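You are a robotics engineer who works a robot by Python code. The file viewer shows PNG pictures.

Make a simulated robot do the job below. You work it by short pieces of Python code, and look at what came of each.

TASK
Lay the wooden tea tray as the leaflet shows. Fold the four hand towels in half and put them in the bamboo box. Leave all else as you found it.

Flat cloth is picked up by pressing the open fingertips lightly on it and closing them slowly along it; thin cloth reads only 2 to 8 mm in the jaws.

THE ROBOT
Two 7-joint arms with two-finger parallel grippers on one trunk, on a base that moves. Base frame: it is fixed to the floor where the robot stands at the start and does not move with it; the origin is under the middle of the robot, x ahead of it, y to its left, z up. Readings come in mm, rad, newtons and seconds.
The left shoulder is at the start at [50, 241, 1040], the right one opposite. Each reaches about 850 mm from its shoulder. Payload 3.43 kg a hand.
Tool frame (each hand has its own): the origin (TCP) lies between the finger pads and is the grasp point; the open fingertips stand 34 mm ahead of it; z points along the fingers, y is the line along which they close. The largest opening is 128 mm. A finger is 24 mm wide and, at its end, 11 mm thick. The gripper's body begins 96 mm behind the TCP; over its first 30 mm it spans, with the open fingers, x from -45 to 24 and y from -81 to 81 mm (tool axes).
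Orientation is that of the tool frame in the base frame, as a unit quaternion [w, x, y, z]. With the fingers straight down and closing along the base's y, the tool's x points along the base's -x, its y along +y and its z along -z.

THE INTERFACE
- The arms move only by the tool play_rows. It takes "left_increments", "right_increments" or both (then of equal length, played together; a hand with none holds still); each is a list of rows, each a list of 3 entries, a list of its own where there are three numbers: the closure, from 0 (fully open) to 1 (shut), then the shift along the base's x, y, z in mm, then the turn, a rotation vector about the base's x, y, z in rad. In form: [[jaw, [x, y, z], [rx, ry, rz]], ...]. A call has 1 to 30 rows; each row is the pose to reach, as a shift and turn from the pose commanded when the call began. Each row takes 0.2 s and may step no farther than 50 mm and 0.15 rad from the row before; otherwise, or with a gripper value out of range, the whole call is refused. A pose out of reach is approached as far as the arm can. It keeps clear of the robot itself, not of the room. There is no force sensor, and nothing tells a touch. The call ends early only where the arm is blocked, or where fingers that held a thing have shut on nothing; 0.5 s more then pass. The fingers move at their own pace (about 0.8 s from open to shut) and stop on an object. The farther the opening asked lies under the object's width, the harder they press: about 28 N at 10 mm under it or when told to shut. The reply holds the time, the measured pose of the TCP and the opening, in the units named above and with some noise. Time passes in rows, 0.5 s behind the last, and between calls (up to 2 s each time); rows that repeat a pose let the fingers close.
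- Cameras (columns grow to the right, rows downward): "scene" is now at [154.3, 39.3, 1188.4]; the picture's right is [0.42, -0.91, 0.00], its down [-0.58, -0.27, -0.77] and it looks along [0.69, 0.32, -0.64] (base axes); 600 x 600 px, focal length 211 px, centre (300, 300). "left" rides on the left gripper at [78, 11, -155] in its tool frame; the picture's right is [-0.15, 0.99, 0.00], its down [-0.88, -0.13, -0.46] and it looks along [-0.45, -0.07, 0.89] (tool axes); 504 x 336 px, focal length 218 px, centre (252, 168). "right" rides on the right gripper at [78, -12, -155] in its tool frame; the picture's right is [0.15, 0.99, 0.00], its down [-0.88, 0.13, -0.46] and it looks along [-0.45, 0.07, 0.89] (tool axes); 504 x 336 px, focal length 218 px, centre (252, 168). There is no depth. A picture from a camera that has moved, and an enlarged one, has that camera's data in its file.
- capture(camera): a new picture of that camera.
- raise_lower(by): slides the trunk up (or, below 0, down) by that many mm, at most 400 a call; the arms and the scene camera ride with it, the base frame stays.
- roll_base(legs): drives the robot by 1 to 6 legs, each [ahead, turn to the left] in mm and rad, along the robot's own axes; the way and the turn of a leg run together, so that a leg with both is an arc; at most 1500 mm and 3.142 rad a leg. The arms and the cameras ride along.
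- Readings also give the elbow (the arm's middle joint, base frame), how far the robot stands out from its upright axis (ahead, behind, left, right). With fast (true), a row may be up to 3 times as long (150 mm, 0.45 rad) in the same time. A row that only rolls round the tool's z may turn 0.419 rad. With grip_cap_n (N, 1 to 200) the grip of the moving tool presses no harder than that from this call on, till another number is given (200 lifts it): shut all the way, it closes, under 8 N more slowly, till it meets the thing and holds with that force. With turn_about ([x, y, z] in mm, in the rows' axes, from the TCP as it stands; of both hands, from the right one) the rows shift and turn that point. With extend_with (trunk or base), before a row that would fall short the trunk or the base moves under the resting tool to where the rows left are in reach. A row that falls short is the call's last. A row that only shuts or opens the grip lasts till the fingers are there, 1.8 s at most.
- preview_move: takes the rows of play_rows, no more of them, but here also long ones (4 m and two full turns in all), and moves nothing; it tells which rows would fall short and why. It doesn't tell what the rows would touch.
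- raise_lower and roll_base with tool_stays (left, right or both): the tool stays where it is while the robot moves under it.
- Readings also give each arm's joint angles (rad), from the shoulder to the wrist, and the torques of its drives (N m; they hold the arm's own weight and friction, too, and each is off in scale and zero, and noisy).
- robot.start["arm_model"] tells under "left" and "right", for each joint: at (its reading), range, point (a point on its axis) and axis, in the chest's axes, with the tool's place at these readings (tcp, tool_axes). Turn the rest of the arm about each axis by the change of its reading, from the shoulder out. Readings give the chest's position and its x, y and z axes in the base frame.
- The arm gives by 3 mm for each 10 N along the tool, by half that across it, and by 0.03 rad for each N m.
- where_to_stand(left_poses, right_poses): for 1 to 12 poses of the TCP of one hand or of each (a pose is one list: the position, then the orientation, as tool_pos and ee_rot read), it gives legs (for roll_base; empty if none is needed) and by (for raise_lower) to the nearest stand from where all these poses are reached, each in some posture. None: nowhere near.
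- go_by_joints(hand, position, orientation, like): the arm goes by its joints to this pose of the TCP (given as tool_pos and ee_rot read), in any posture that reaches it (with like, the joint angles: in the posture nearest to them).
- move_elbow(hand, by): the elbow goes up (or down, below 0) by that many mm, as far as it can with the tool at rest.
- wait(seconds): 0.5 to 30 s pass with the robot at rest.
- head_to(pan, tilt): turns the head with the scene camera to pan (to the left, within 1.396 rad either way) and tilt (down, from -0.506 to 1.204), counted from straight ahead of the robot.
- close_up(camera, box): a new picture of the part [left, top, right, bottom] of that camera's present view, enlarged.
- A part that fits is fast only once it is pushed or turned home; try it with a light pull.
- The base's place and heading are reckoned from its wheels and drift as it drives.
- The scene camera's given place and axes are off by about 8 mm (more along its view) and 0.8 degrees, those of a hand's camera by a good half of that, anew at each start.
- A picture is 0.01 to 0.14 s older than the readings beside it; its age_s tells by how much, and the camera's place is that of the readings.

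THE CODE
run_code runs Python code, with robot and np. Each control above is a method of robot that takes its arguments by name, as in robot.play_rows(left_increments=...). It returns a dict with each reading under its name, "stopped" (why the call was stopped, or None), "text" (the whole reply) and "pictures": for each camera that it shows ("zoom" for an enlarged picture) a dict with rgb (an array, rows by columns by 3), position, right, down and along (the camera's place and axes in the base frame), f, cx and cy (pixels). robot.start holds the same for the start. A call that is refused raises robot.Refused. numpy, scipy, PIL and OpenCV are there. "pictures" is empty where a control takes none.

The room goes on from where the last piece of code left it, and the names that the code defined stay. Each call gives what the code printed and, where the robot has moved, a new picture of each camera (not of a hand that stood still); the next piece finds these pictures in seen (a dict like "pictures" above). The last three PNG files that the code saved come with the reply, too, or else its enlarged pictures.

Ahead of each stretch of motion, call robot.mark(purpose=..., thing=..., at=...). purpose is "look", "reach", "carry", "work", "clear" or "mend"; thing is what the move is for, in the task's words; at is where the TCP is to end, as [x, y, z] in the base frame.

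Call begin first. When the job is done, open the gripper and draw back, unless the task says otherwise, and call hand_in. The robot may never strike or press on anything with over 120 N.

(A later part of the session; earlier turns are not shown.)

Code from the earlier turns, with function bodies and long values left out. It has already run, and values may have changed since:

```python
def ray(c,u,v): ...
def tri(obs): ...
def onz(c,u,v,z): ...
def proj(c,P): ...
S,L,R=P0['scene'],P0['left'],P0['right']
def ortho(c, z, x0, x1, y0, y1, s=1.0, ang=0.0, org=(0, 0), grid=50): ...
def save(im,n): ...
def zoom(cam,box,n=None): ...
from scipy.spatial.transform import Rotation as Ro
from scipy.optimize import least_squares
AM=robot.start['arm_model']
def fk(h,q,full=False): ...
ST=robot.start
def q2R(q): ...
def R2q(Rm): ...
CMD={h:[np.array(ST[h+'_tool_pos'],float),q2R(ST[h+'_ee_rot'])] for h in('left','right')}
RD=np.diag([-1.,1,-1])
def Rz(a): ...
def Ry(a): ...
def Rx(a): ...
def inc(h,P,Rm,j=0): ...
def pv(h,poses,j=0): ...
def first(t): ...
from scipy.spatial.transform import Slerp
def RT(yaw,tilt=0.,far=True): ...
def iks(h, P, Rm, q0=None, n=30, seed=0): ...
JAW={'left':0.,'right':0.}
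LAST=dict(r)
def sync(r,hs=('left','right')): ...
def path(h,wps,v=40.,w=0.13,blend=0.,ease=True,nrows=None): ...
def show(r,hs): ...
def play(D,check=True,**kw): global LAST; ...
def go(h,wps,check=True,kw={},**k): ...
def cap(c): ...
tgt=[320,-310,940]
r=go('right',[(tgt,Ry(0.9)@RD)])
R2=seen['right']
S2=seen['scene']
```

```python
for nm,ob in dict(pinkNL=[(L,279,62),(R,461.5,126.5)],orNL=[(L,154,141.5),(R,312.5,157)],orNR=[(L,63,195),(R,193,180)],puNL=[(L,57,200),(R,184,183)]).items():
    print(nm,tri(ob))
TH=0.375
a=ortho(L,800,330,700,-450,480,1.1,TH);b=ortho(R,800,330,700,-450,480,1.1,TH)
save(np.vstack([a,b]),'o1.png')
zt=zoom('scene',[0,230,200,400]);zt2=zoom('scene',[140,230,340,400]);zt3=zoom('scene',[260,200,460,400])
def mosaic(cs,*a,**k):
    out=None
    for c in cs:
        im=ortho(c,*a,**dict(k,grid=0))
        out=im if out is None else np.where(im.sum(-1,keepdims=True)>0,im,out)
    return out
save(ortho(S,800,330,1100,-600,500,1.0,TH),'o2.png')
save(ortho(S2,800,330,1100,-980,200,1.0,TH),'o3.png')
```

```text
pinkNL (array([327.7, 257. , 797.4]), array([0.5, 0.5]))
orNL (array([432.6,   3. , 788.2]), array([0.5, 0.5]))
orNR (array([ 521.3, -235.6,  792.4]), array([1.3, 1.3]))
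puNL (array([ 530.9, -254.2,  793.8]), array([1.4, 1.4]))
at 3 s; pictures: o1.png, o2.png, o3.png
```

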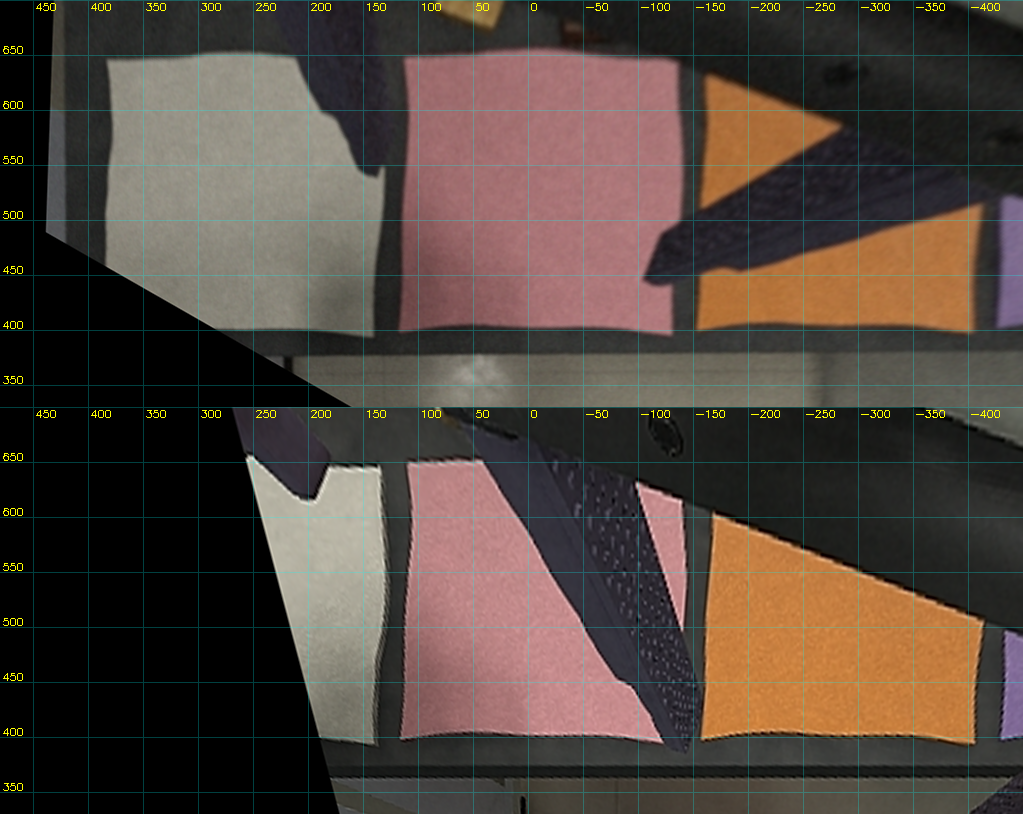

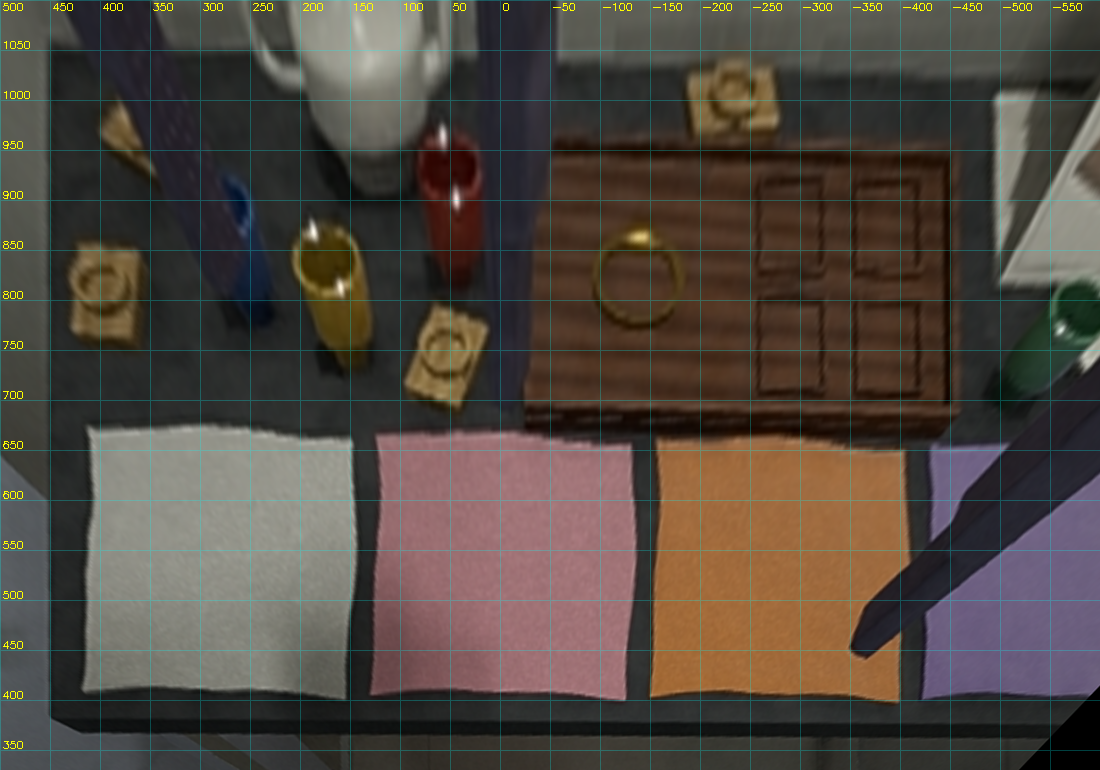

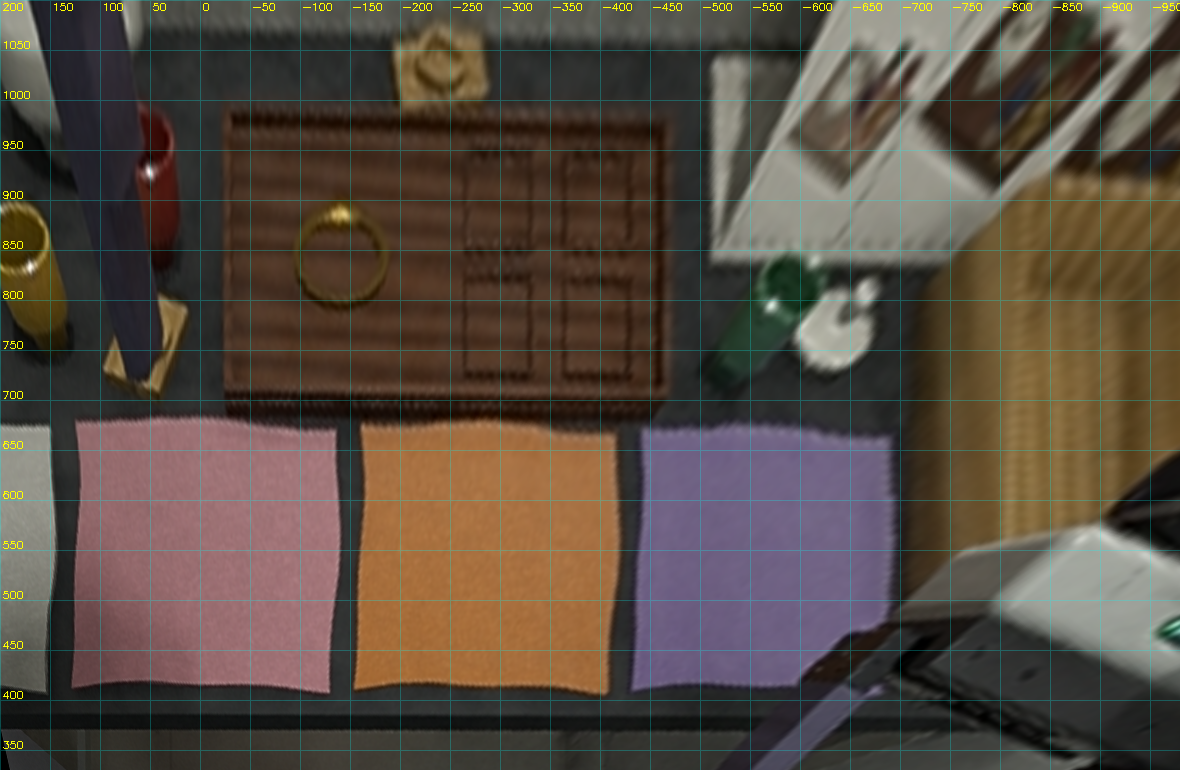

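```python
def W(a,b,z): return np.array([a*np.cos(TH)-b*np.sin(TH),a*np.sin(TH)+b*np.cos(TH),z])
def AB(P): return np.array([P[0]*np.cos(TH)+P[1]*np.sin(TH),-P[0]*np.sin(TH)+P[1]*np.cos(TH),P[2]])
def TR(yawdeg,tiltdeg=0,far=True): return RT(TH+np.radians(yawdeg),np.radians(tiltdeg),far)
def asif(stand,P,Rm):
    a0,b0,th=stand;Rb=Rz(TH+np.radians(th));return Rb.T@(P-W(a0,b0,0)),Rb.T@Rm
stand=(157,-117,-50)
def seq(stand,L_):
    poses=[];names=[];p0,R0=CMD['left']
    for nm,P,Rm in L_:
        P,Rm=asif(stand,P,Rm);poses.append((P,Rm));names.append(nm)
    t=pv('left',poses);return names,t[:300]
pre=[('s',W(600,-150,1030),TR(-50+70,0,False)),('s2',W(750,0,1020),TR(-50+140,0,False))]
for far,y0 in ((True,-90),(False,-90)):
    pr=pre if far else [('s',W(700,-50,1030),TR(-70,0,False))]
    print(far,seq(stand,pr+[('pot',W(920,115,980),TR(y0,0,far)),('potg',W(920,115,855),TR(y0,0,far)),('up',W(900,80,950),TR(y0+20,0,far)),('ring',W(800,-140,900),TR(y0+90,0,far)),('ring',W(800,-140,870),TR(y0+90,0,far)),('up',W(800,-140,1000),TR(y0+90,0,far)),('lid',W(735,-605,900),TR(-55,27,far)),('lid',W(735,-605,835),TR(-55,27,far)),('lidup',W(735,-605,950),TR(-55,27,far)),('on',W(800,-140,940),TR(-20,27,far))]))
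for far in (True,False):
    pr=pre+[('x',W(800,-140,950),TR(-45,20,far))] if far else []
    print(far,seq(stand,pr+[('x',W(800,-140,950),TR(0,20,far)),('c2',W(935,345,950),TR(40,25,far)),('c2',W(935,345,835),TR(40,25,far)),('c2',W(935,345,950),TR(40,25,far)),('FR',W(847,-383,950),TR(0,25,far)),('FR',W(847,-383,845),TR(0,25,far)),('c1',W(785,375,950),TR(0,20,far)),('c1',W(785,375,835),TR(0,20,far)),('c4',W(965,-225,950),TR(-5,20,far)),('c4',W(965,-225,835),TR(-5,20,far)),('FL',W(850,-288,845),TR(-90,20,far))]))
```

```text
True (['s', 's2', 'pot', 'potg', 'up', 'ring', 'ring', 'up', 'lid', 'lid', 'lidup', 'on'], 'left hand would fall short: row 2, 3, 4, 5, 6, 7, 8, 9, 12 (row 2: joint 1, 6 at its end (1 is at the shoulder); short by 138.0 mm and 0.785 rad; another posture of the arm reaches the last pose; with extend_with the robot looks for a place from which the rows are in reach)')
False (['s', 'pot', 'potg', 'up', 'ring', 'ring', 'up', 'lid', 'lid', 'lidup', 'on'], 'left hand would fall short: row 1, 2, 3, 4, 5 (row 1: joint 1, 6 at its end (1 is at the shoulder); short by 54.0 mm and 0.07 rad; another posture of the arm reaches the last pose; with extend_with the robot looks for a place from which the rows are in reach)')
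True (['s', 's2', 'x', 'x', 'c2', 'c2', 'c2', 'FR', 'FR', 'c1', 'c1', 'c4', 'c4', 'FL'], 'left hand would fall short: row 2, 3, 4, 5, 6, 7, 8, 9, 10, 11, 12, 13, 14 (row 2: joint 1, 6 at its end (1 is at the shoulder); short by 138.0 mm and 0.785 rad; another posture of the arm reaches the last pose; with extend_with the robot looks for a place from which the rows are in reach)')
False (['x', 'c2', 'c2', 'c2', 'FR', 'FR', 'c1', 'c1', 'c4', 'c4', 'FL'], 'left hand would fall short: row 7, 8, 9, 11 (row 7: joint 7 at its end (1 is at the shoulder); short by 86.0 mm and 0.017 rad; another posture of the arm reaches the last pose; with extend_with the robot looks for a place from which the rows are in reach)')
at 3 s; pictures: scene
```

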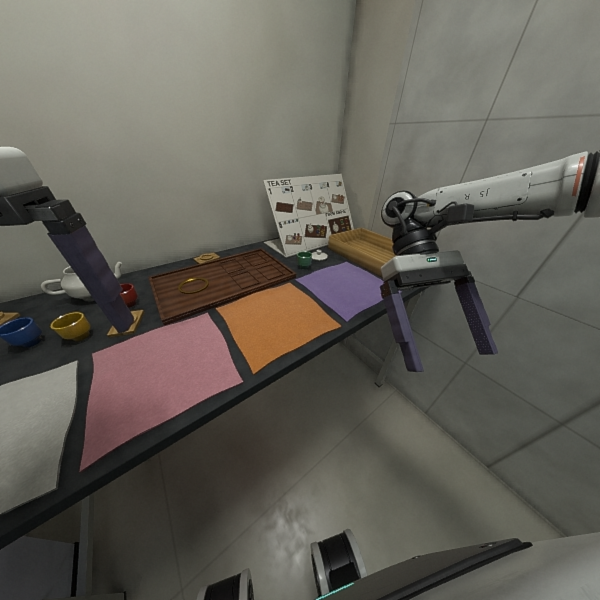

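```python
def asif(stand,P,Rm):
    a0,b0,th,up=stand;Rb=Rz(TH+np.radians(th));return Rb.T@(P-W(a0,b0,up)),Rb.T@Rm
far=True
for up in (0,60,120):
    stand=(157,-117,-50,up)
    pre=[('s',W(620,-200,1000),TR(-50+70,0,False)),('s2',W(770,-40,980),TR(-50+140,0,False))]
    print(up,seq(stand,pre+[('pot',W(920,115,960),TR(-90,0,far)),('potg',W(920,115,855),TR(-90,0,far)),('up',W(900,80,930),TR(-70,0,far)),('ring',W(800,-140,900),TR(0,0,far)),('ring',W(800,-140,870),TR(0,0,far)),('up',W(800,-140,980),TR(0,0,far)),('lid',W(735,-605,900),TR(-55,27,far)),('lid',W(735,-605,835),TR(-55,27,far)),('lidup',W(735,-605,950),TR(-55,27,far)),('on',W(800,-140,940),TR(-20,27,far))])[1])
    pr=pre+[('x',W(800,-140,950),TR(-45,20,far))]
    print(up,seq(stand,pr+[('x',W(800,-140,950),TR(0,20,far)),('c2',W(935,345,950),TR(40,25,far)),('c2',W(935,345,835),TR(40,25,far)),('c2',W(935,345,950),TR(40,25,far)),('FR',W(847,-383,950),TR(0,25,far)),('FR',W(847,-383,845),TR(0,25,far)),('c1',W(785,375,950),TR(0,20,far)),('c1',W(785,375,835),TR(0,20,far)),('c4',W(965,-225,950),TR(-5,20,far)),('c4',W(965,-225,835),TR(-5,20,far)),('FL',W(850,-288,845),TR(-90,20,far))])[1])
```

```text
0 left hand would fall short: row 2, 3, 4, 6, 7, 8, 9, 12 (row 2: joint 1, 6 at its end (1 is at the shoulder); short by 25.0 mm and 0.14 rad; another posture of the arm reaches the last pose; with extend_with the robot looks for a place from which the rows are in reach)
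0 left hand would fall short: row 2, 3, 4, 5, 6, 7, 8, 9, 10, 11, 12, 13, 14 (row 2: joint 1, 6 at its end (1 is at the shoulder); short by 25.0 mm and 0.14 rad; another posture of the arm reaches the last pose; with extend_with the robot looks for a place from which the rows are in reach)
60 left hand would fall short: row 6, 7, 8, 9, 12 (row 6: joint 7 at its end (1 is at the shoulder); short by 116.0 mm and 2.426 rad; another posture of the arm reaches the last pose; with extend_with the robot looks for a place from which the rows are in reach)
60 left hand would fall short: row 3, 4, 5, 6, 7, 8, 9, 10, 11, 12, 13, 14 (row 3: joint 7 at its end (1 is at the shoulder); short by 55.0 mm and 2.775 rad; another posture of the arm reaches the last pose; with extend_with the robot looks for a place from which the rows are in reach)
120 left hand would fall short: row 6, 7, 8, 9, 12 (row 6: joint 7 at its end (1 is at the shoulder); short by 116.0 mm and 2.426 rad; another posture of the arm reaches the last pose; with extend_with the robot looks for a place from which the rows are in reach)
120 left hand would fall short: row 3, 4, 5, 6, 7, 8, 9, 10, 11, 12, 13, 14 (row 3: joint 3, 7 at its end (1 is at the shoulder); short by 55.0 mm and 2.723 rad; another posture of the arm reaches the last pose; with extend_with the robot looks for a place from which the rows are in reach)
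at 3 s; pictures: scene
```

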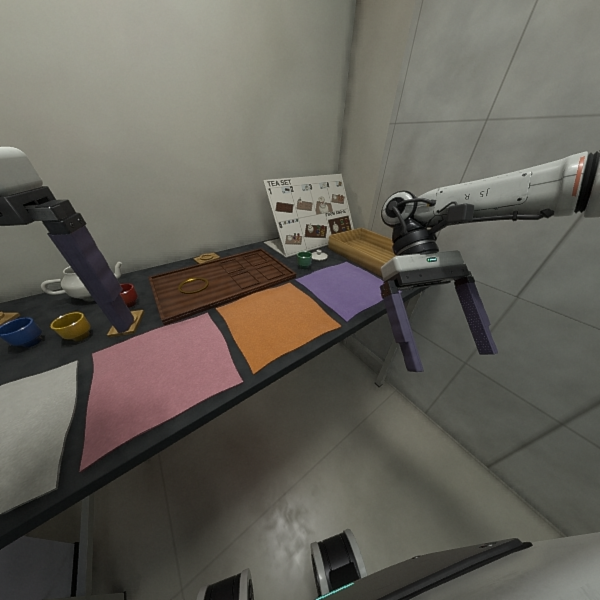

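```python
def rows(h,poses):
    out=[];prev=np.zeros(3)
    for p in poses:
        rw=inc(h,*p);rv=np.array(rw[2]);m=np.linalg.norm(rv)
        if m>1e-6:
            alt=rv*(1-2*np.pi/m)
            if np.linalg.norm(alt-prev)<np.linalg.norm(rv-prev): rv=alt
        rw[2]=[float(x) for x in rv];prev=rv;out.append(rw)
    return out
def pv(h,poses,j=None):
    return robot.preview_move(**{h+'_increments':rows(h,[(p[0],p[1],JAW[h] if j is None else j) for p in poses])})['text']
def play(D,check=True,**kw):
    global LAST
    hs=list(D);n=max(len(D[h]) for h in hs)
    for h in hs: D[h]=list(D[h])+[D[h][-1]]*(n-len(D[h]))
    for i in range(0,n,30):
        args={h+'_increments':rows(h,D[h][i:i+30]) for h in hs}
        if check:
            t=robot.preview_move(**args)['text']
            if 'would fall short' in t: print('PREVIEW',t);raise RuntimeError('short')
        r=robot.play_rows(**args,**kw);LAST=r
        if r['stopped']:
            print('STOP',r['text']);sync(r,hs)
            for h in hs: JAW[h]=D[h][min(n,i+30)-1][2]
            raise RuntimeError('stopped')
        for h in hs:
            p=D[h][min(n,i+30)-1];CMD[h]=[p[0].copy(),p[1].copy()];JAW[h]=p[2]
    show(r,hs);return r
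for up in (60,100):
    stand=(157,-117,-50,up)
    pre=[('s',W(620,-200,1000),TR(-50+70,0,False)),('s2',W(770,-40,980),TR(-50+140,0,False))]
    print(up,seq(stand,pre+[('pot',W(920,115,980),TR(-90,0,far)),('potg',W(920,115,855),TR(-90,0,far)),('up',W(900,80,930),TR(-70,0,far)),('ring',W(800,-140,900),TR(0,0,far)),('ring',W(800,-140,870),TR(0,0,far)),('up',W(800,-140,980),TR(0,0,far)),('lid',W(735,-605,900),TR(-55,27,far)),('lid',W(735,-605,835),TR(-55,27,far)),('lidup',W(735,-605,950),TR(-55,27,far)),('on',W(800,-140,940),TR(-20,27,far))])[1])
    pr=pre+[('x',W(800,-140,950),TR(-45,20,far))]
    print(up,seq(stand,pr+[('x',W(800,-140,950),TR(0,20,far)),('c2',W(935,345,950),TR(40,25,far)),('c2',W(935,345,835),TR(40,25,far)),('c2',W(935,345,950),TR(40,25,far)),('FR',W(847,-383,950),TR(0,25,far)),('FR',W(847,-383,845),TR(0,25,far)),('c1',W(785,375,950),TR(0,20,far)),('c1',W(785,375,835),TR(0,20,far)),('c4',W(965,-225,950),TR(-5,20,far)),('c4',W(965,-225,835),TR(-5,20,far)),('FL',W(850,-288,845),TR(-90,20,far))])[1])
```

```text
60 every row is in reach
60 every row is in reach
100 every row is in reach
100 every row is in reach
at 3 s; pictures: scene
```

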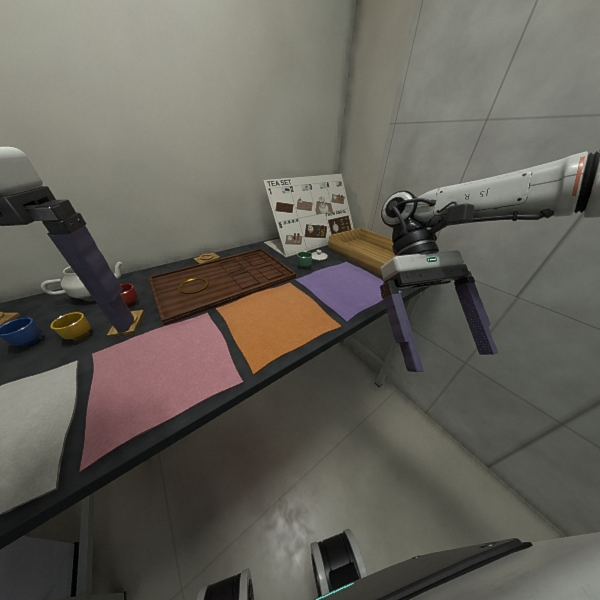

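```python
robot.mark(purpose='reach',thing='teapot',at=[630,-60,1118])
r=robot.raise_lower(by=80);sync(r);show(r,['left','right'])
r=robot.roll_base(legs=[[196.6,-0.498]]);sync(r);show(r,['left','right']);print(r['stands out'])
r=robot.head_to(pan=0.85,tilt=0.65);sync(r);LAST=r
```

```text
t 5.0 stopped None base [0.5, -2.7, 0.001] chest [0.1, -0.0, 1120.6]
  left [391.5, 202.7, 1117.6] err [0. 0. 0.] rerr [0. 0. 0.] open 128.0 q [2.452, 0.74, -1.941, 1.78, -0.908, 1.702, -2.178] elbow [209.0, 436.0, 1302.0]
  right [320.0, -310.3, 1019.3] err [0. 0. 0.] rerr [0. 0. 0.] open 128.0 q [2.253, 0.716, -2.475, 1.559, -0.595, 2.007, -2.608] elbow [248.0, -435.0, 1261.0]
t 7.1 stopped None base [185.6, -46.9, -0.499] chest [185.1, -48.4, 1120.6]
  left [625.5, -59.9, 1118.6] err [0. 0. 0.] rerr [0. 0. 0.] open 128.0 q [2.452, 0.738, -1.939, 1.778, -0.908, 1.703, -2.176] elbow [579.0, 233.0, 1303.0]
  right [315.8, -474.7, 1020.1] err [0. 0. 0.] rerr [0. 0. 0.] open 128.0 q [2.253, 0.716, -2.471, 1.557, -0.595, 2.009, -2.606] elbow [192.0, -549.0, 1261.0]
[560.0, 280.0, 510.0, 510.0]
at 9 s; pictures: scene, right, left
```

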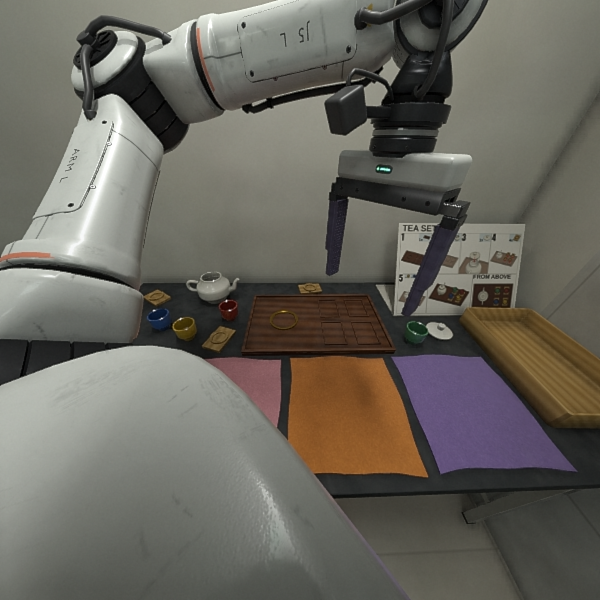

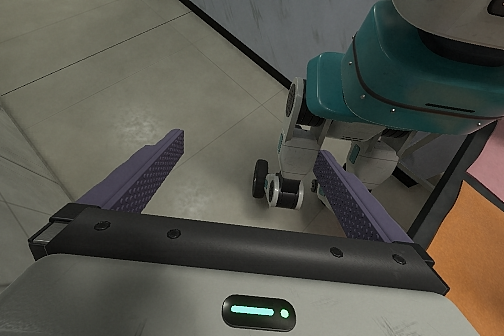

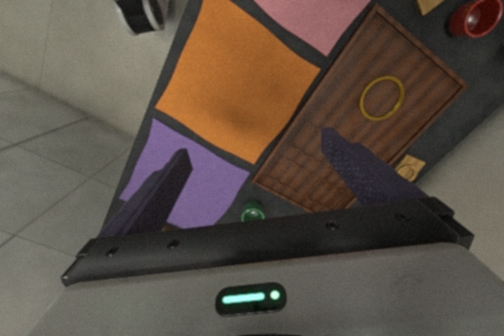

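```python
V={}
def keep(n,cam,box=None):
    z=zoom(cam,box) if box is not None else cap(cam)
    z=dict(z);z['cam']=cam
    if cam!='scene': z['tcp']=np.array(LAST[cam+'_tool_pos']);z['Rt']=q2R(LAST[cam+'_ee_rot'])
    V[n]=z;return z
keep('s3','scene');keep('l3','left')
save(keep('s3a','scene',[140,255,245,360])['rgb'],'z1.png')
save(keep('s3b','scene',[238,240,398,400])['rgb'],'z2.png')
save(keep('s3c','scene',[390,265,490,365])['rgb'],'z3.png')
keep('s3d','scene',[300,275,400,375]);keep('s3e','scene',[235,275,335,375])
keep('l3a','left',[240,0,504,176]);keep('l3b','left',[340,40,475,130]);keep('l3c','left',[220,120,370,220])
print({a:b for a,b in V['s3a'].items() if a!='rgb'},V['l3a']['rgb'].shape)
```

```text
{'position': array([ 336.2,  -50. , 1273.6]), 'right': array([ 0.3373, -0.9414,  0.    ]), 'down': array([-0.5684, -0.2036, -0.7972]), 'along': array([ 0.7505,  0.2689, -0.6037]), 'f': 1205.6, 'cx': 914.3, 'cy': 257.1, 'age_s': 0.025, 'cam': 'scene'} (336, 504, 3)
at 9 s; pictures: z1.png, z2.png, z3.png
```

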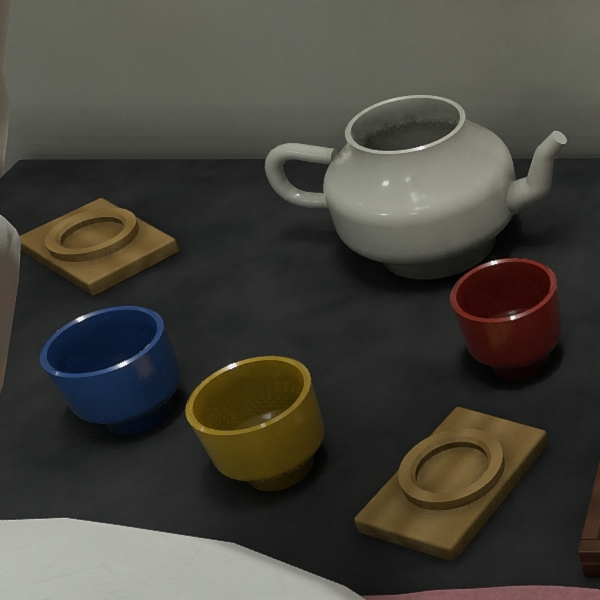

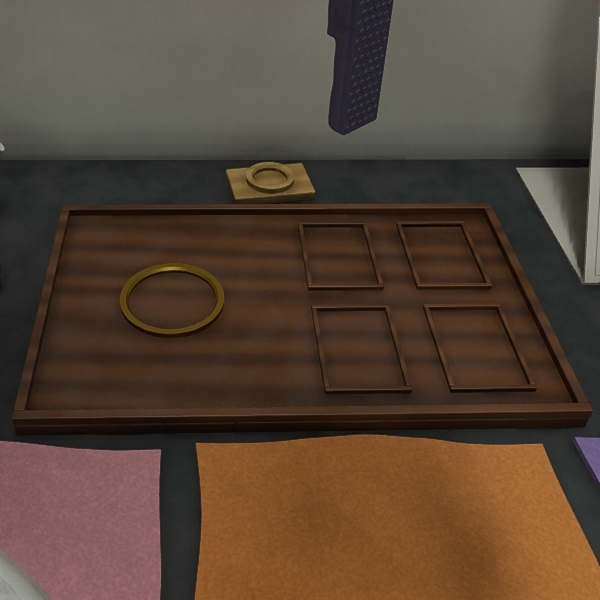

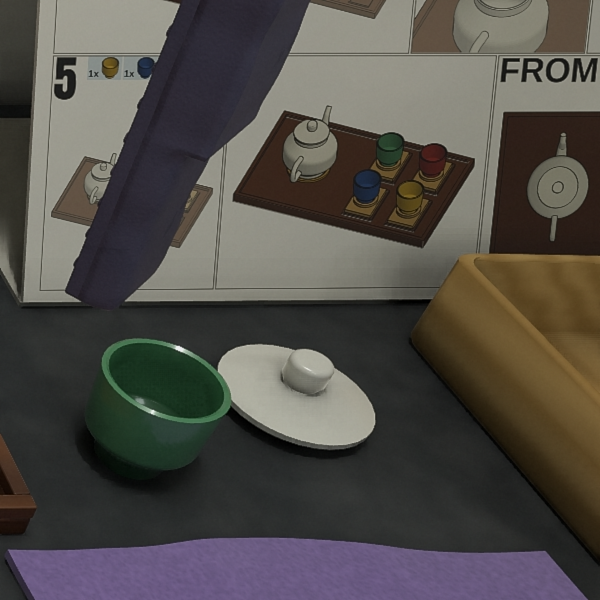

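```python
robot.mark(purpose='reach',thing='teapot',at=list(W(920,115,990)))
r=go('left',[(W(750,-250,1010),TR(5,0,False))])
keep('l4','left')
save(keep('l4a','left',[130,60,400,240])['rgb'],'z1.png')
```

```text
t 11.1 stopped None base [186.0, -47.1, -0.499] chest [185.3, -48.3, 1120.4]
  left [789.3, 41.9, 1009.6] err [-0.1 -0.2 -0.4] rerr [0.001 0.004 0.   ] open 128.0 q [2.258, 0.946, -2.173, 1.508, -1.189, 1.585, -1.73] elbow [600.0, 274.0, 1235.0]
at 11 s; pictures: scene, left, z1.png
```

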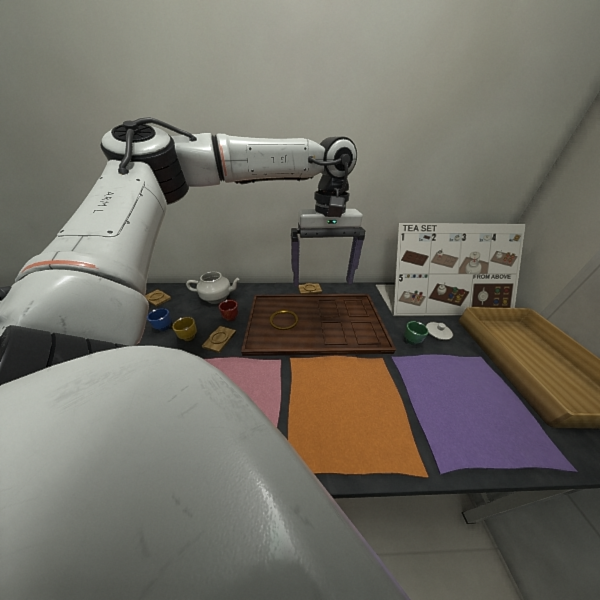

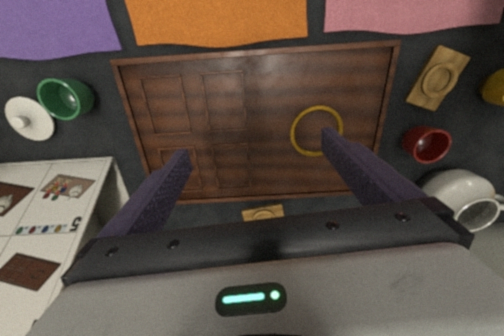

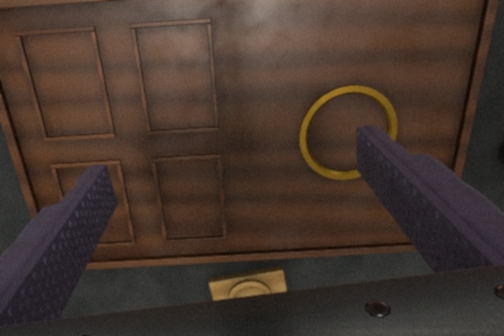

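```python
import time
def big(n,cam,k=4,box=None):
    Wd,Hd=(600,600) if cam=='scene' else (504,336)
    tw,th=Wd//k,Hd//k
    if box is None: box=[0,0,Wd,Hd if cam=='scene' else 252]
    i0,i1=int(box[0]//tw),int(np.ceil(box[2]/tw));j0,j1=int(box[1]//th),int(np.ceil(box[3]/th))
    im=np.zeros((Hd*k,Wd*k,3),np.uint8);ps=[]
    for j in range(j0,j1):
        for i in range(i0,i1):
            z=zoom(cam,[i*tw,j*th,(i+1)*tw,(j+1)*th]);im[j*Hd:(j+1)*Hd,i*Wd:(i+1)*Wd]=z['rgb'];ps.append(z)
    c=dict(z);c['rgb']=im;c['cx']=Wd*k/2;c['cy']=Hd*k/2;c['cam']=cam
    for key in('position','right','down','along'): c[key]=np.mean([p[key] for p in ps],0)
    if cam!='scene': c['tcp']=np.array(LAST[cam+'_tool_pos']);c['Rt']=q2R(LAST[cam+'_ee_rot'])
    V[n]=c;return c
t0=time.time();c=big('L4','left');print(time.time()-t0,c['f'])
save(c['rgb'][:1008],'z1.png')
r=go('left',[(W(830,-90,995),TR(60,0,False))])
c=big('L5','left');save(c['rgb'][:1008],'z2.png')
```

```text
6.133456707000732 872.2
t 13.3 stopped None base [186.0, -47.0, -0.499] chest [185.4, -48.2, 1121.5]
  left [805.3, 220.3, 995.1] err [0.  0.  0.1] rerr [-0.003  0.003 -0.001] open 128.0 q [2.344, 1.347, -2.159, 1.464, -1.428, 1.758, -1.134] elbow [550.0, 367.0, 1173.0]
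at 13 s; pictures: scene, left
```

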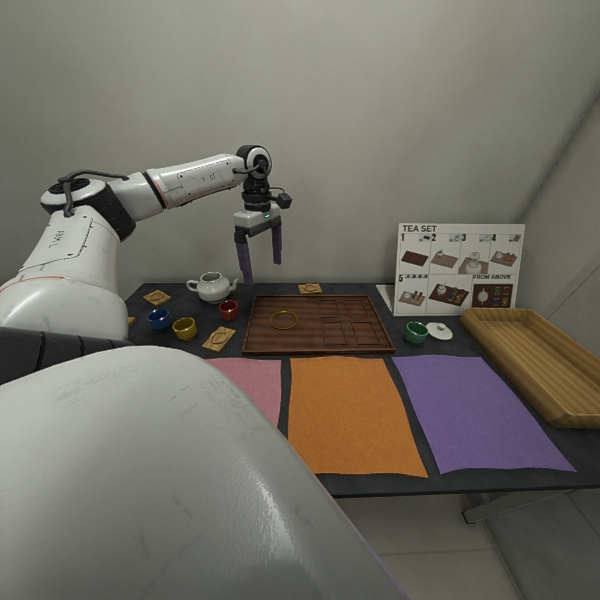

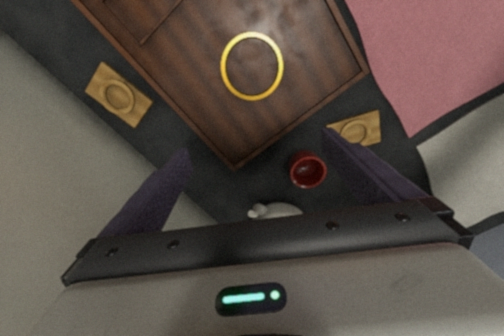

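View /workdir/runs/start0/z1.png

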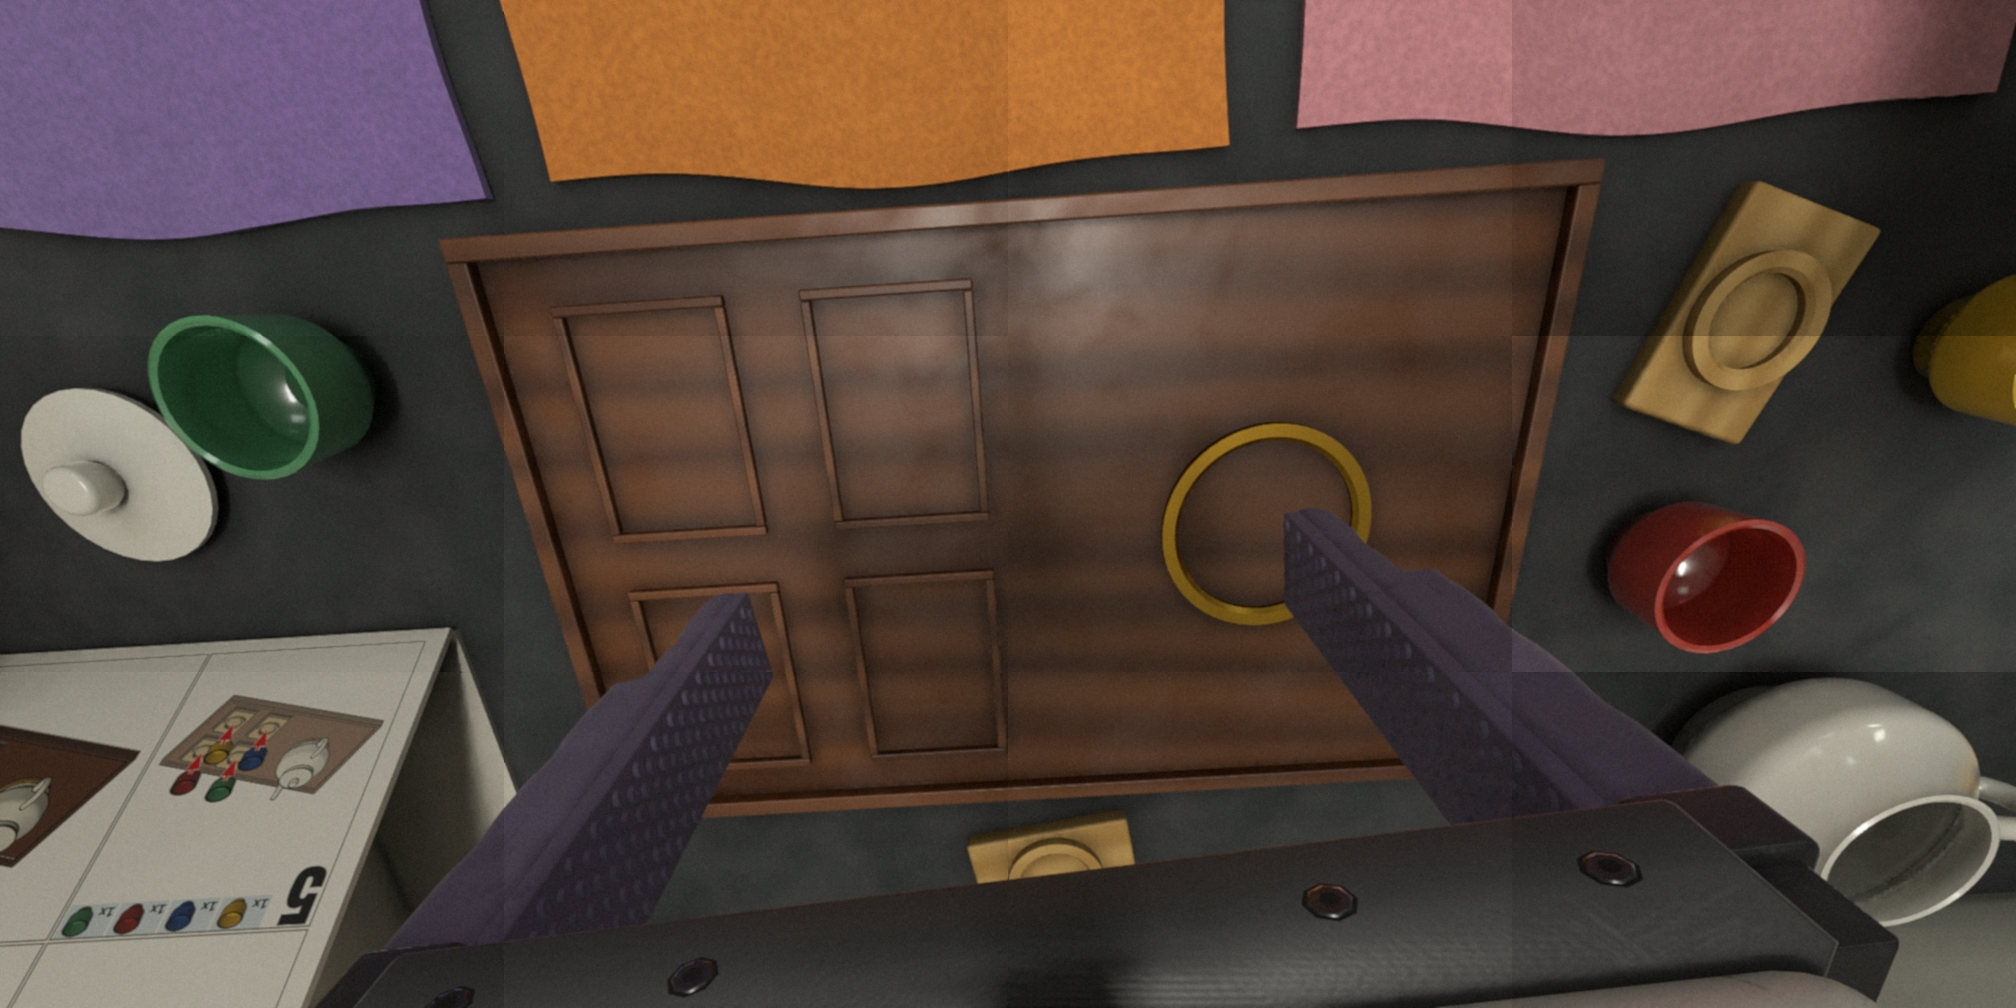

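View /workdir/runs/start0/z2.png

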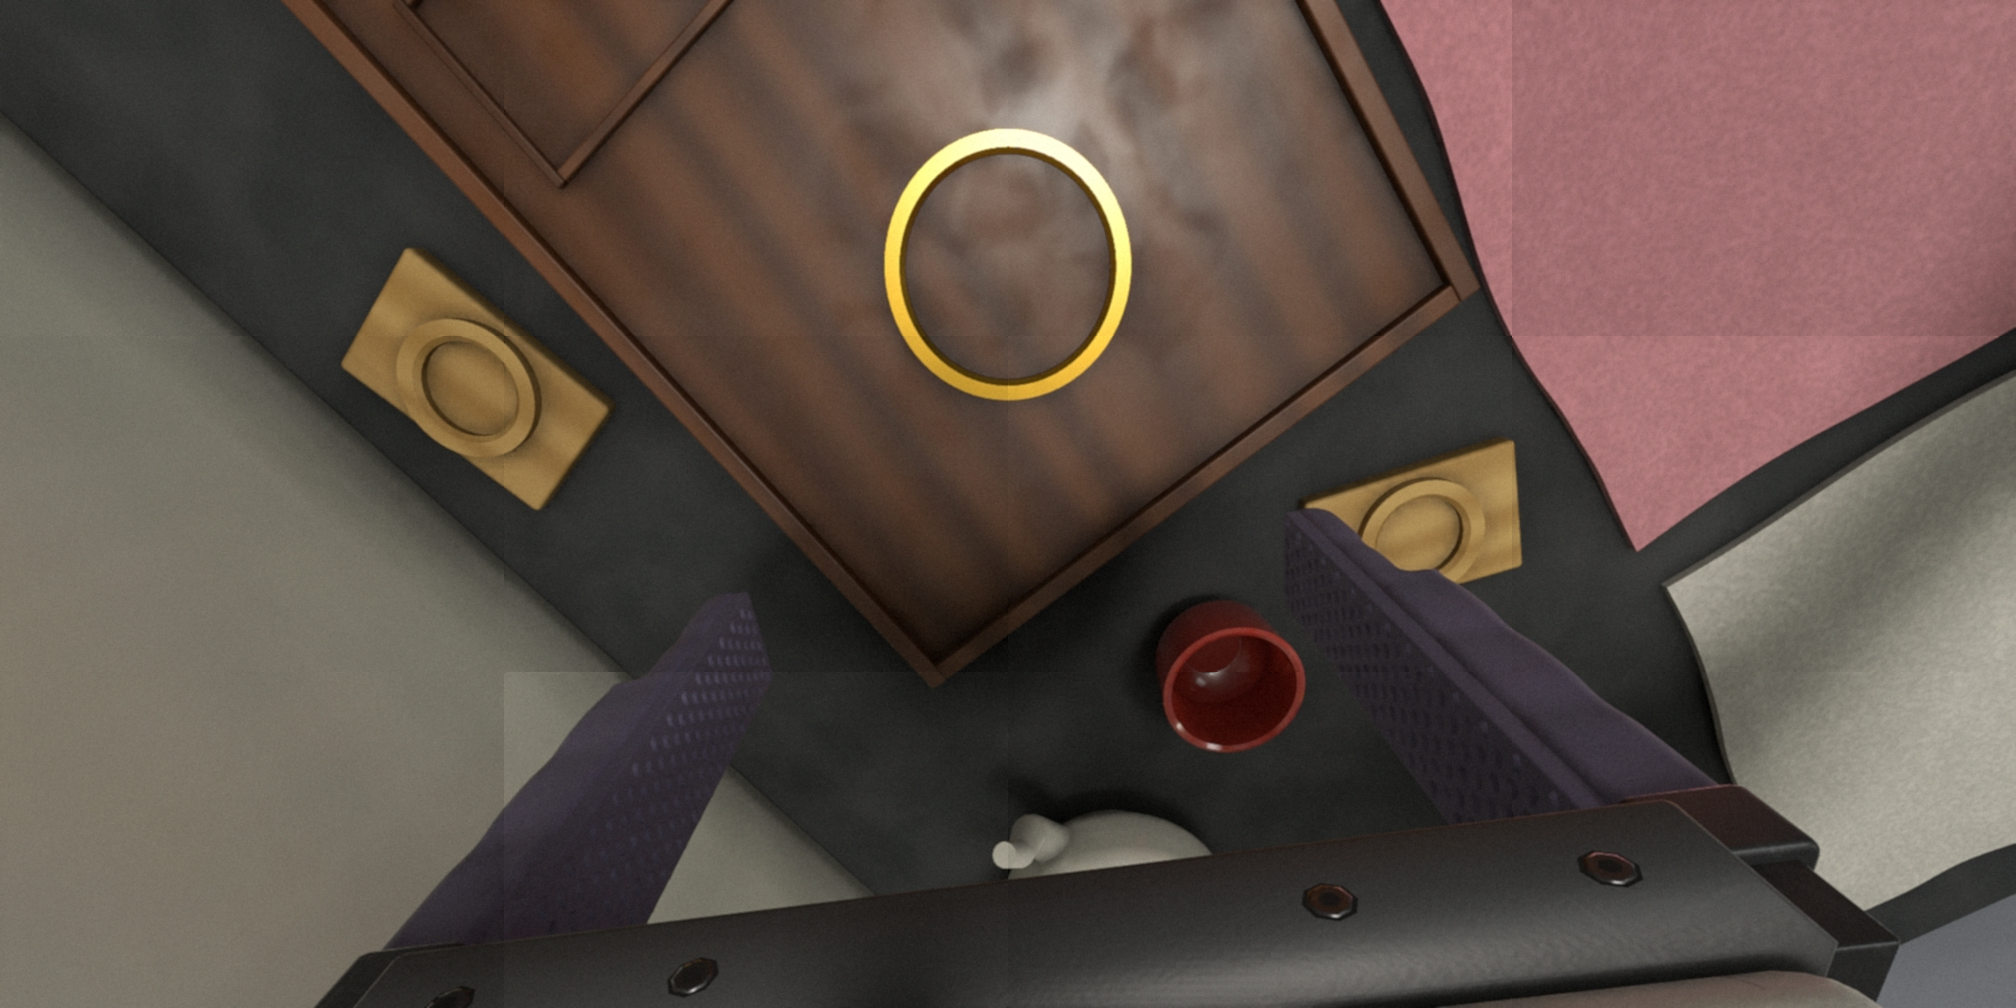

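```python
COR={'left':np.zeros(6),'right':np.zeros(6),'scene':np.zeros(6)}
def cm(c,cor=None,extra=None):
    cor=COR[c['cam']] if cor is None else cor
    if extra is not None: cor=cor+extra
    Rc=np.array([c['right'],c['down'],c['along']]).T
    U,_,Vt=np.linalg.svd(Rc);Rc=U@Vt
    p=np.array(c['position'])+Rc@cor[:3];Rc=Rc@Ro.from_rotvec(cor[3:]).as_matrix()
    return p,Rc
def fix(c,extra=None):
    p,Rc=cm(c,None,extra);d=dict(c);d.update(position=p,right=Rc[:,0],down=Rc[:,1],along=Rc[:,2]);return d
RW=Rz(TH)
def pj(c,Pab,pr=None):
    p,Rc=pr if pr is not None else cm(c)
    q=(np.atleast_2d(Pab)@RW.T-p)@Rc
    return np.c_[c['cx']+c['f']*q[:,0]/q[:,2],c['cy']+c['f']*q[:,1]/q[:,2]]
OBS={'L4':dict(tNR=(439,241),tNL=(1604,159),NR1=(552,309),NR0=(722,297),NR3=(767,532),NR2=(613,541),NL1=(799,290),NL0=(972,280),NL3=(988,519),NL2=(836,527),FL1=(845,578),FL0=(994,570),FL3=(1007,752),FL2=(873,758),FR1=(628,592),FR0=(778,583),FR3=(810,763),c3a=(1757,181),c3b=(1880,231),c3c=(1741,443),c3d=(1620,400),oFR=(550,181),oFL=(1229,145),pFR=(1297,128),pFL=(1996,92),vFL=(486,199)),
'L5':dict(tNL=(1479,289),tFL=(934,687),FL3=(564,188),c4a=(408,248),c4b=(609,407),c4c=(538,510),c4d=(342,365),c3a=(1513,440),c3b=(1522,565),c3d=(1305,503),pFL=(1637,551)),
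's3b':dict(tFL=(62,206),tNR=(592,411),tNL=(13,418),FL3=(299,223),FL2=(367,223),FL1=(383,287),FL0=(308,287),FR3=(397,223),FR1=(492,286),FR0=(419,287),NL3=(312,306),NL2=(389,306),NL1=(412,389),NL0=(325,390),NR3=(423,305),NR2=(502,305),NR1=(536,387),NR0=(450,388),oFL=(196,443),oFR=(542,443),pFR=(161,450),vFL=(575,438),c4a=(315,192),c4b=(234,197),c4c=(226,169),c4d=(302,163)),
's3a':dict(c3a=(453,551),c3b=(355,518),c3c=(458,407),c3d=(548,431))}
FING={'left':[((1,1),(1285,517)),((-1,1),(1284,597)),((1,-1),(749,594)),((-1,-1),(773,672))]}
def grp(n):
    if n[0]=='t':return 'zt'
    if n[:2] in('NR','NL','FR','FL'):return 'zs'
    if n[0]=='c':return 'zc'
    return 'zw'
names=sorted({k for o in OBS.values() for k in o});G=['zt','zs','zc','zw']
x0=[]
for n in names:
    vn=[v for v in OBS if n in OBS[v]][0];x0+=list(AB(onz(V[vn],*OBS[vn][n],810))[:2])
x0=np.r_[np.zeros(12),[820,815,805,800],10.,x0]
def resf(x):
    cl,cs=x[:6],x[6:12];zz=dict(zip(G,x[12:16]));out=[cl/np.r_[[3]*3,[.005]*3],cs/np.r_[[6]*3,[.009]*3]]
    Pn={n:np.r_[x[17+2*i:19+2*i],zz[grp(n)]] for i,n in enumerate(names)}
    for v,o in OBS.items():
        c=V[v];pr=cm(c,cl if c['cam']=='left' else cs)
        out.append(((pj(c,np.array([Pn[n] for n in o]),pr)-np.array(list(o.values())))/1.5).ravel())
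    c=V['L4'];pr=cm(c,cl)
    F=np.array([AB(c['tcp']+c['Rt']@np.array([sx*x[16],sy*64,34])) for (sx,sy),_ in FING['left']])
    out.append(((pj(c,F,pr)-np.array([u for _,u in FING['left']]))/3).ravel())
    return np.concatenate(out)
s=least_squares(resf,x0,x_scale='jac');x=s.x
print(x[:17].round(4),np.sqrt(np.mean(s.fun**2)),s.fun[-8:].round(1),np.abs(s.fun).max())
print(np.sqrt(np.diag(np.linalg.inv(s.jac.T@s.jac)))[:21].round(4))
for i,n in enumerate(names):print(n,x[17+2*i:19+2*i].round(1),end='; ')
COR['left']=x[:6].copy();COR['scene']=x[6:12].copy()
```

```text
[-3.620300e+00  3.649200e+00 -7.010900e+00  8.200000e-03  3.200000e-03
  2.000000e-03  2.546200e+00  5.629500e+00 -2.592300e+00 -4.200000e-03
  8.500000e-03 -1.500000e-02  8.135031e+02  8.101584e+02  8.043356e+02
  7.996227e+02  1.035870e+01] 0.5381528253241057 [-0.1  0.4  0.4  1.2 -0.1  0.1 -0.4 -0.5] 2.336971344076766
[7.2920e-01 6.8570e-01 1.0483e+00 2.6000e-03 2.8000e-03 2.8000e-03
 2.6444e+00 2.2704e+00 1.7263e+00 2.9000e-03 4.0000e-03 2.7000e-03
 2.2594e+00 2.2678e+00 2.3511e+00 2.3268e+00 3.8840e-01 1.1876e+00
 8.5300e-01 1.3184e+00 1.0933e+00]
FL0 [ 801.6 -260.6]; FL1 [ 801.2 -326.2]; FL2 [ 894.2 -326.2]; FL3 [ 894.4 -260.3]; FR0 [ 801.6 -356.4]; FR1 [ 801.8 -422.8]; FR3 [ 895.  -356.9]; NL0 [ 685.3 -261.2]; NL1 [ 684.9 -327.2]; NL2 [ 777.9 -326.8]; NL3 [ 778.4 -261.6]; NR0 [ 685.6 -356.8]; NR1 [ 685.9 -422.7]; NR2 [ 778.2 -423.6]; NR3 [ 778.4 -356.6]; c3a [669.3  30.9]; c3b [688.9  83.2]; c3c [766.7  54.9]; c3d [747.1   1.1]; c4a [ 955.4 -284.7]; c4b [ 942.5 -202.3]; c4c [ 997.3 -193.6]; c4d [1009.9 -276.4]; oFL [ 646.2 -163.8]; oFR [ 642.8 -415.5]; pFL [645.8 111.7]; pFR [ 642.1 -139.2]; tFL [919.6 -32.2]; tNL [659.4 -32.7]; tNR [ 660.4 -455.5]; vFL [ 647.1 -441.2];
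at 13 s; pictures: none, as the robot has not moved
```

```python
def T3(*obs):
    x,res=tri([(fix(V[n]),u,v) for n,u,v in obs]);return AB(x).round(1),res
def OZ(n,u,v,z): return AB(onz(fix(V[n]),u,v,z))
print('rim',T3(('s3a',405,124),('L4',1908,858)))
print('spout',T3(('s3a',559,138),('L5',1005,855)))
print('red',T3(('s3a',504,289),('L5',1234,689),('L4',1730,584)))
print('green',T3(('s3c',166,381),('L4',234,396)))
print('knob',T3(('s3c',311,362),('L4',67,491)))
print('ring',T3(('s3b',172,299),('L5',1008,264),('L4',1267,524)))
for uv in [(265,165),(300,148),(345,134),(466,113)]:print(OZ('s3a',*uv,865))
```

```text
rim (array([922.3, 109.6, 887.9]), array([0.9, 0.9]))
spout (array([920.7,  19.1, 879.9]), array([0., 0.]))
red (array([812.3,  31.7, 848.8]), array([0.7, 0.8, 0.8]))
green (array([ 705.8, -525.4,  848.5]), array([0., 0.]))
knob (array([ 739.4, -624.6,  827.7]), array([0.6, 0.6]))
ring (array([ 787.8, -143.4,  810.5]), array([0.9, 1.7, 0.8]))
[913.9264212  196.61725922 865.        ]
[933.14729233 182.92572486 865.        ]
[949.59042276 161.08531594 865.        ]
[975.48279942  92.53814364 865.        ]
at 13 s; pictures: none, as the robot has not moved
```

```python
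r=go('left',[(W(922,110,975),TR(-91,0))])
c=big('L6','left');save(c['rgb'][:1008],'b1.png')
save(keep('s6a','scene',[165,225,265,325])['rgb'],'z1.png')
```

```text
t 15.1 stopped None base [186.0, -47.1, -0.499] chest [185.3, -48.2, 1121.5]
  left [817.1, 440.4, 974.4] err [-0.5  0.3 -0.6] rerr [-0.004  0.005  0.001] open 128.0 q [2.307, 1.478, -2.066, 0.887, -1.672, 1.801, -1.326] elbow [530.0, 388.0, 1146.0]
at 15 s; pictures: scene, left, z1.png
```

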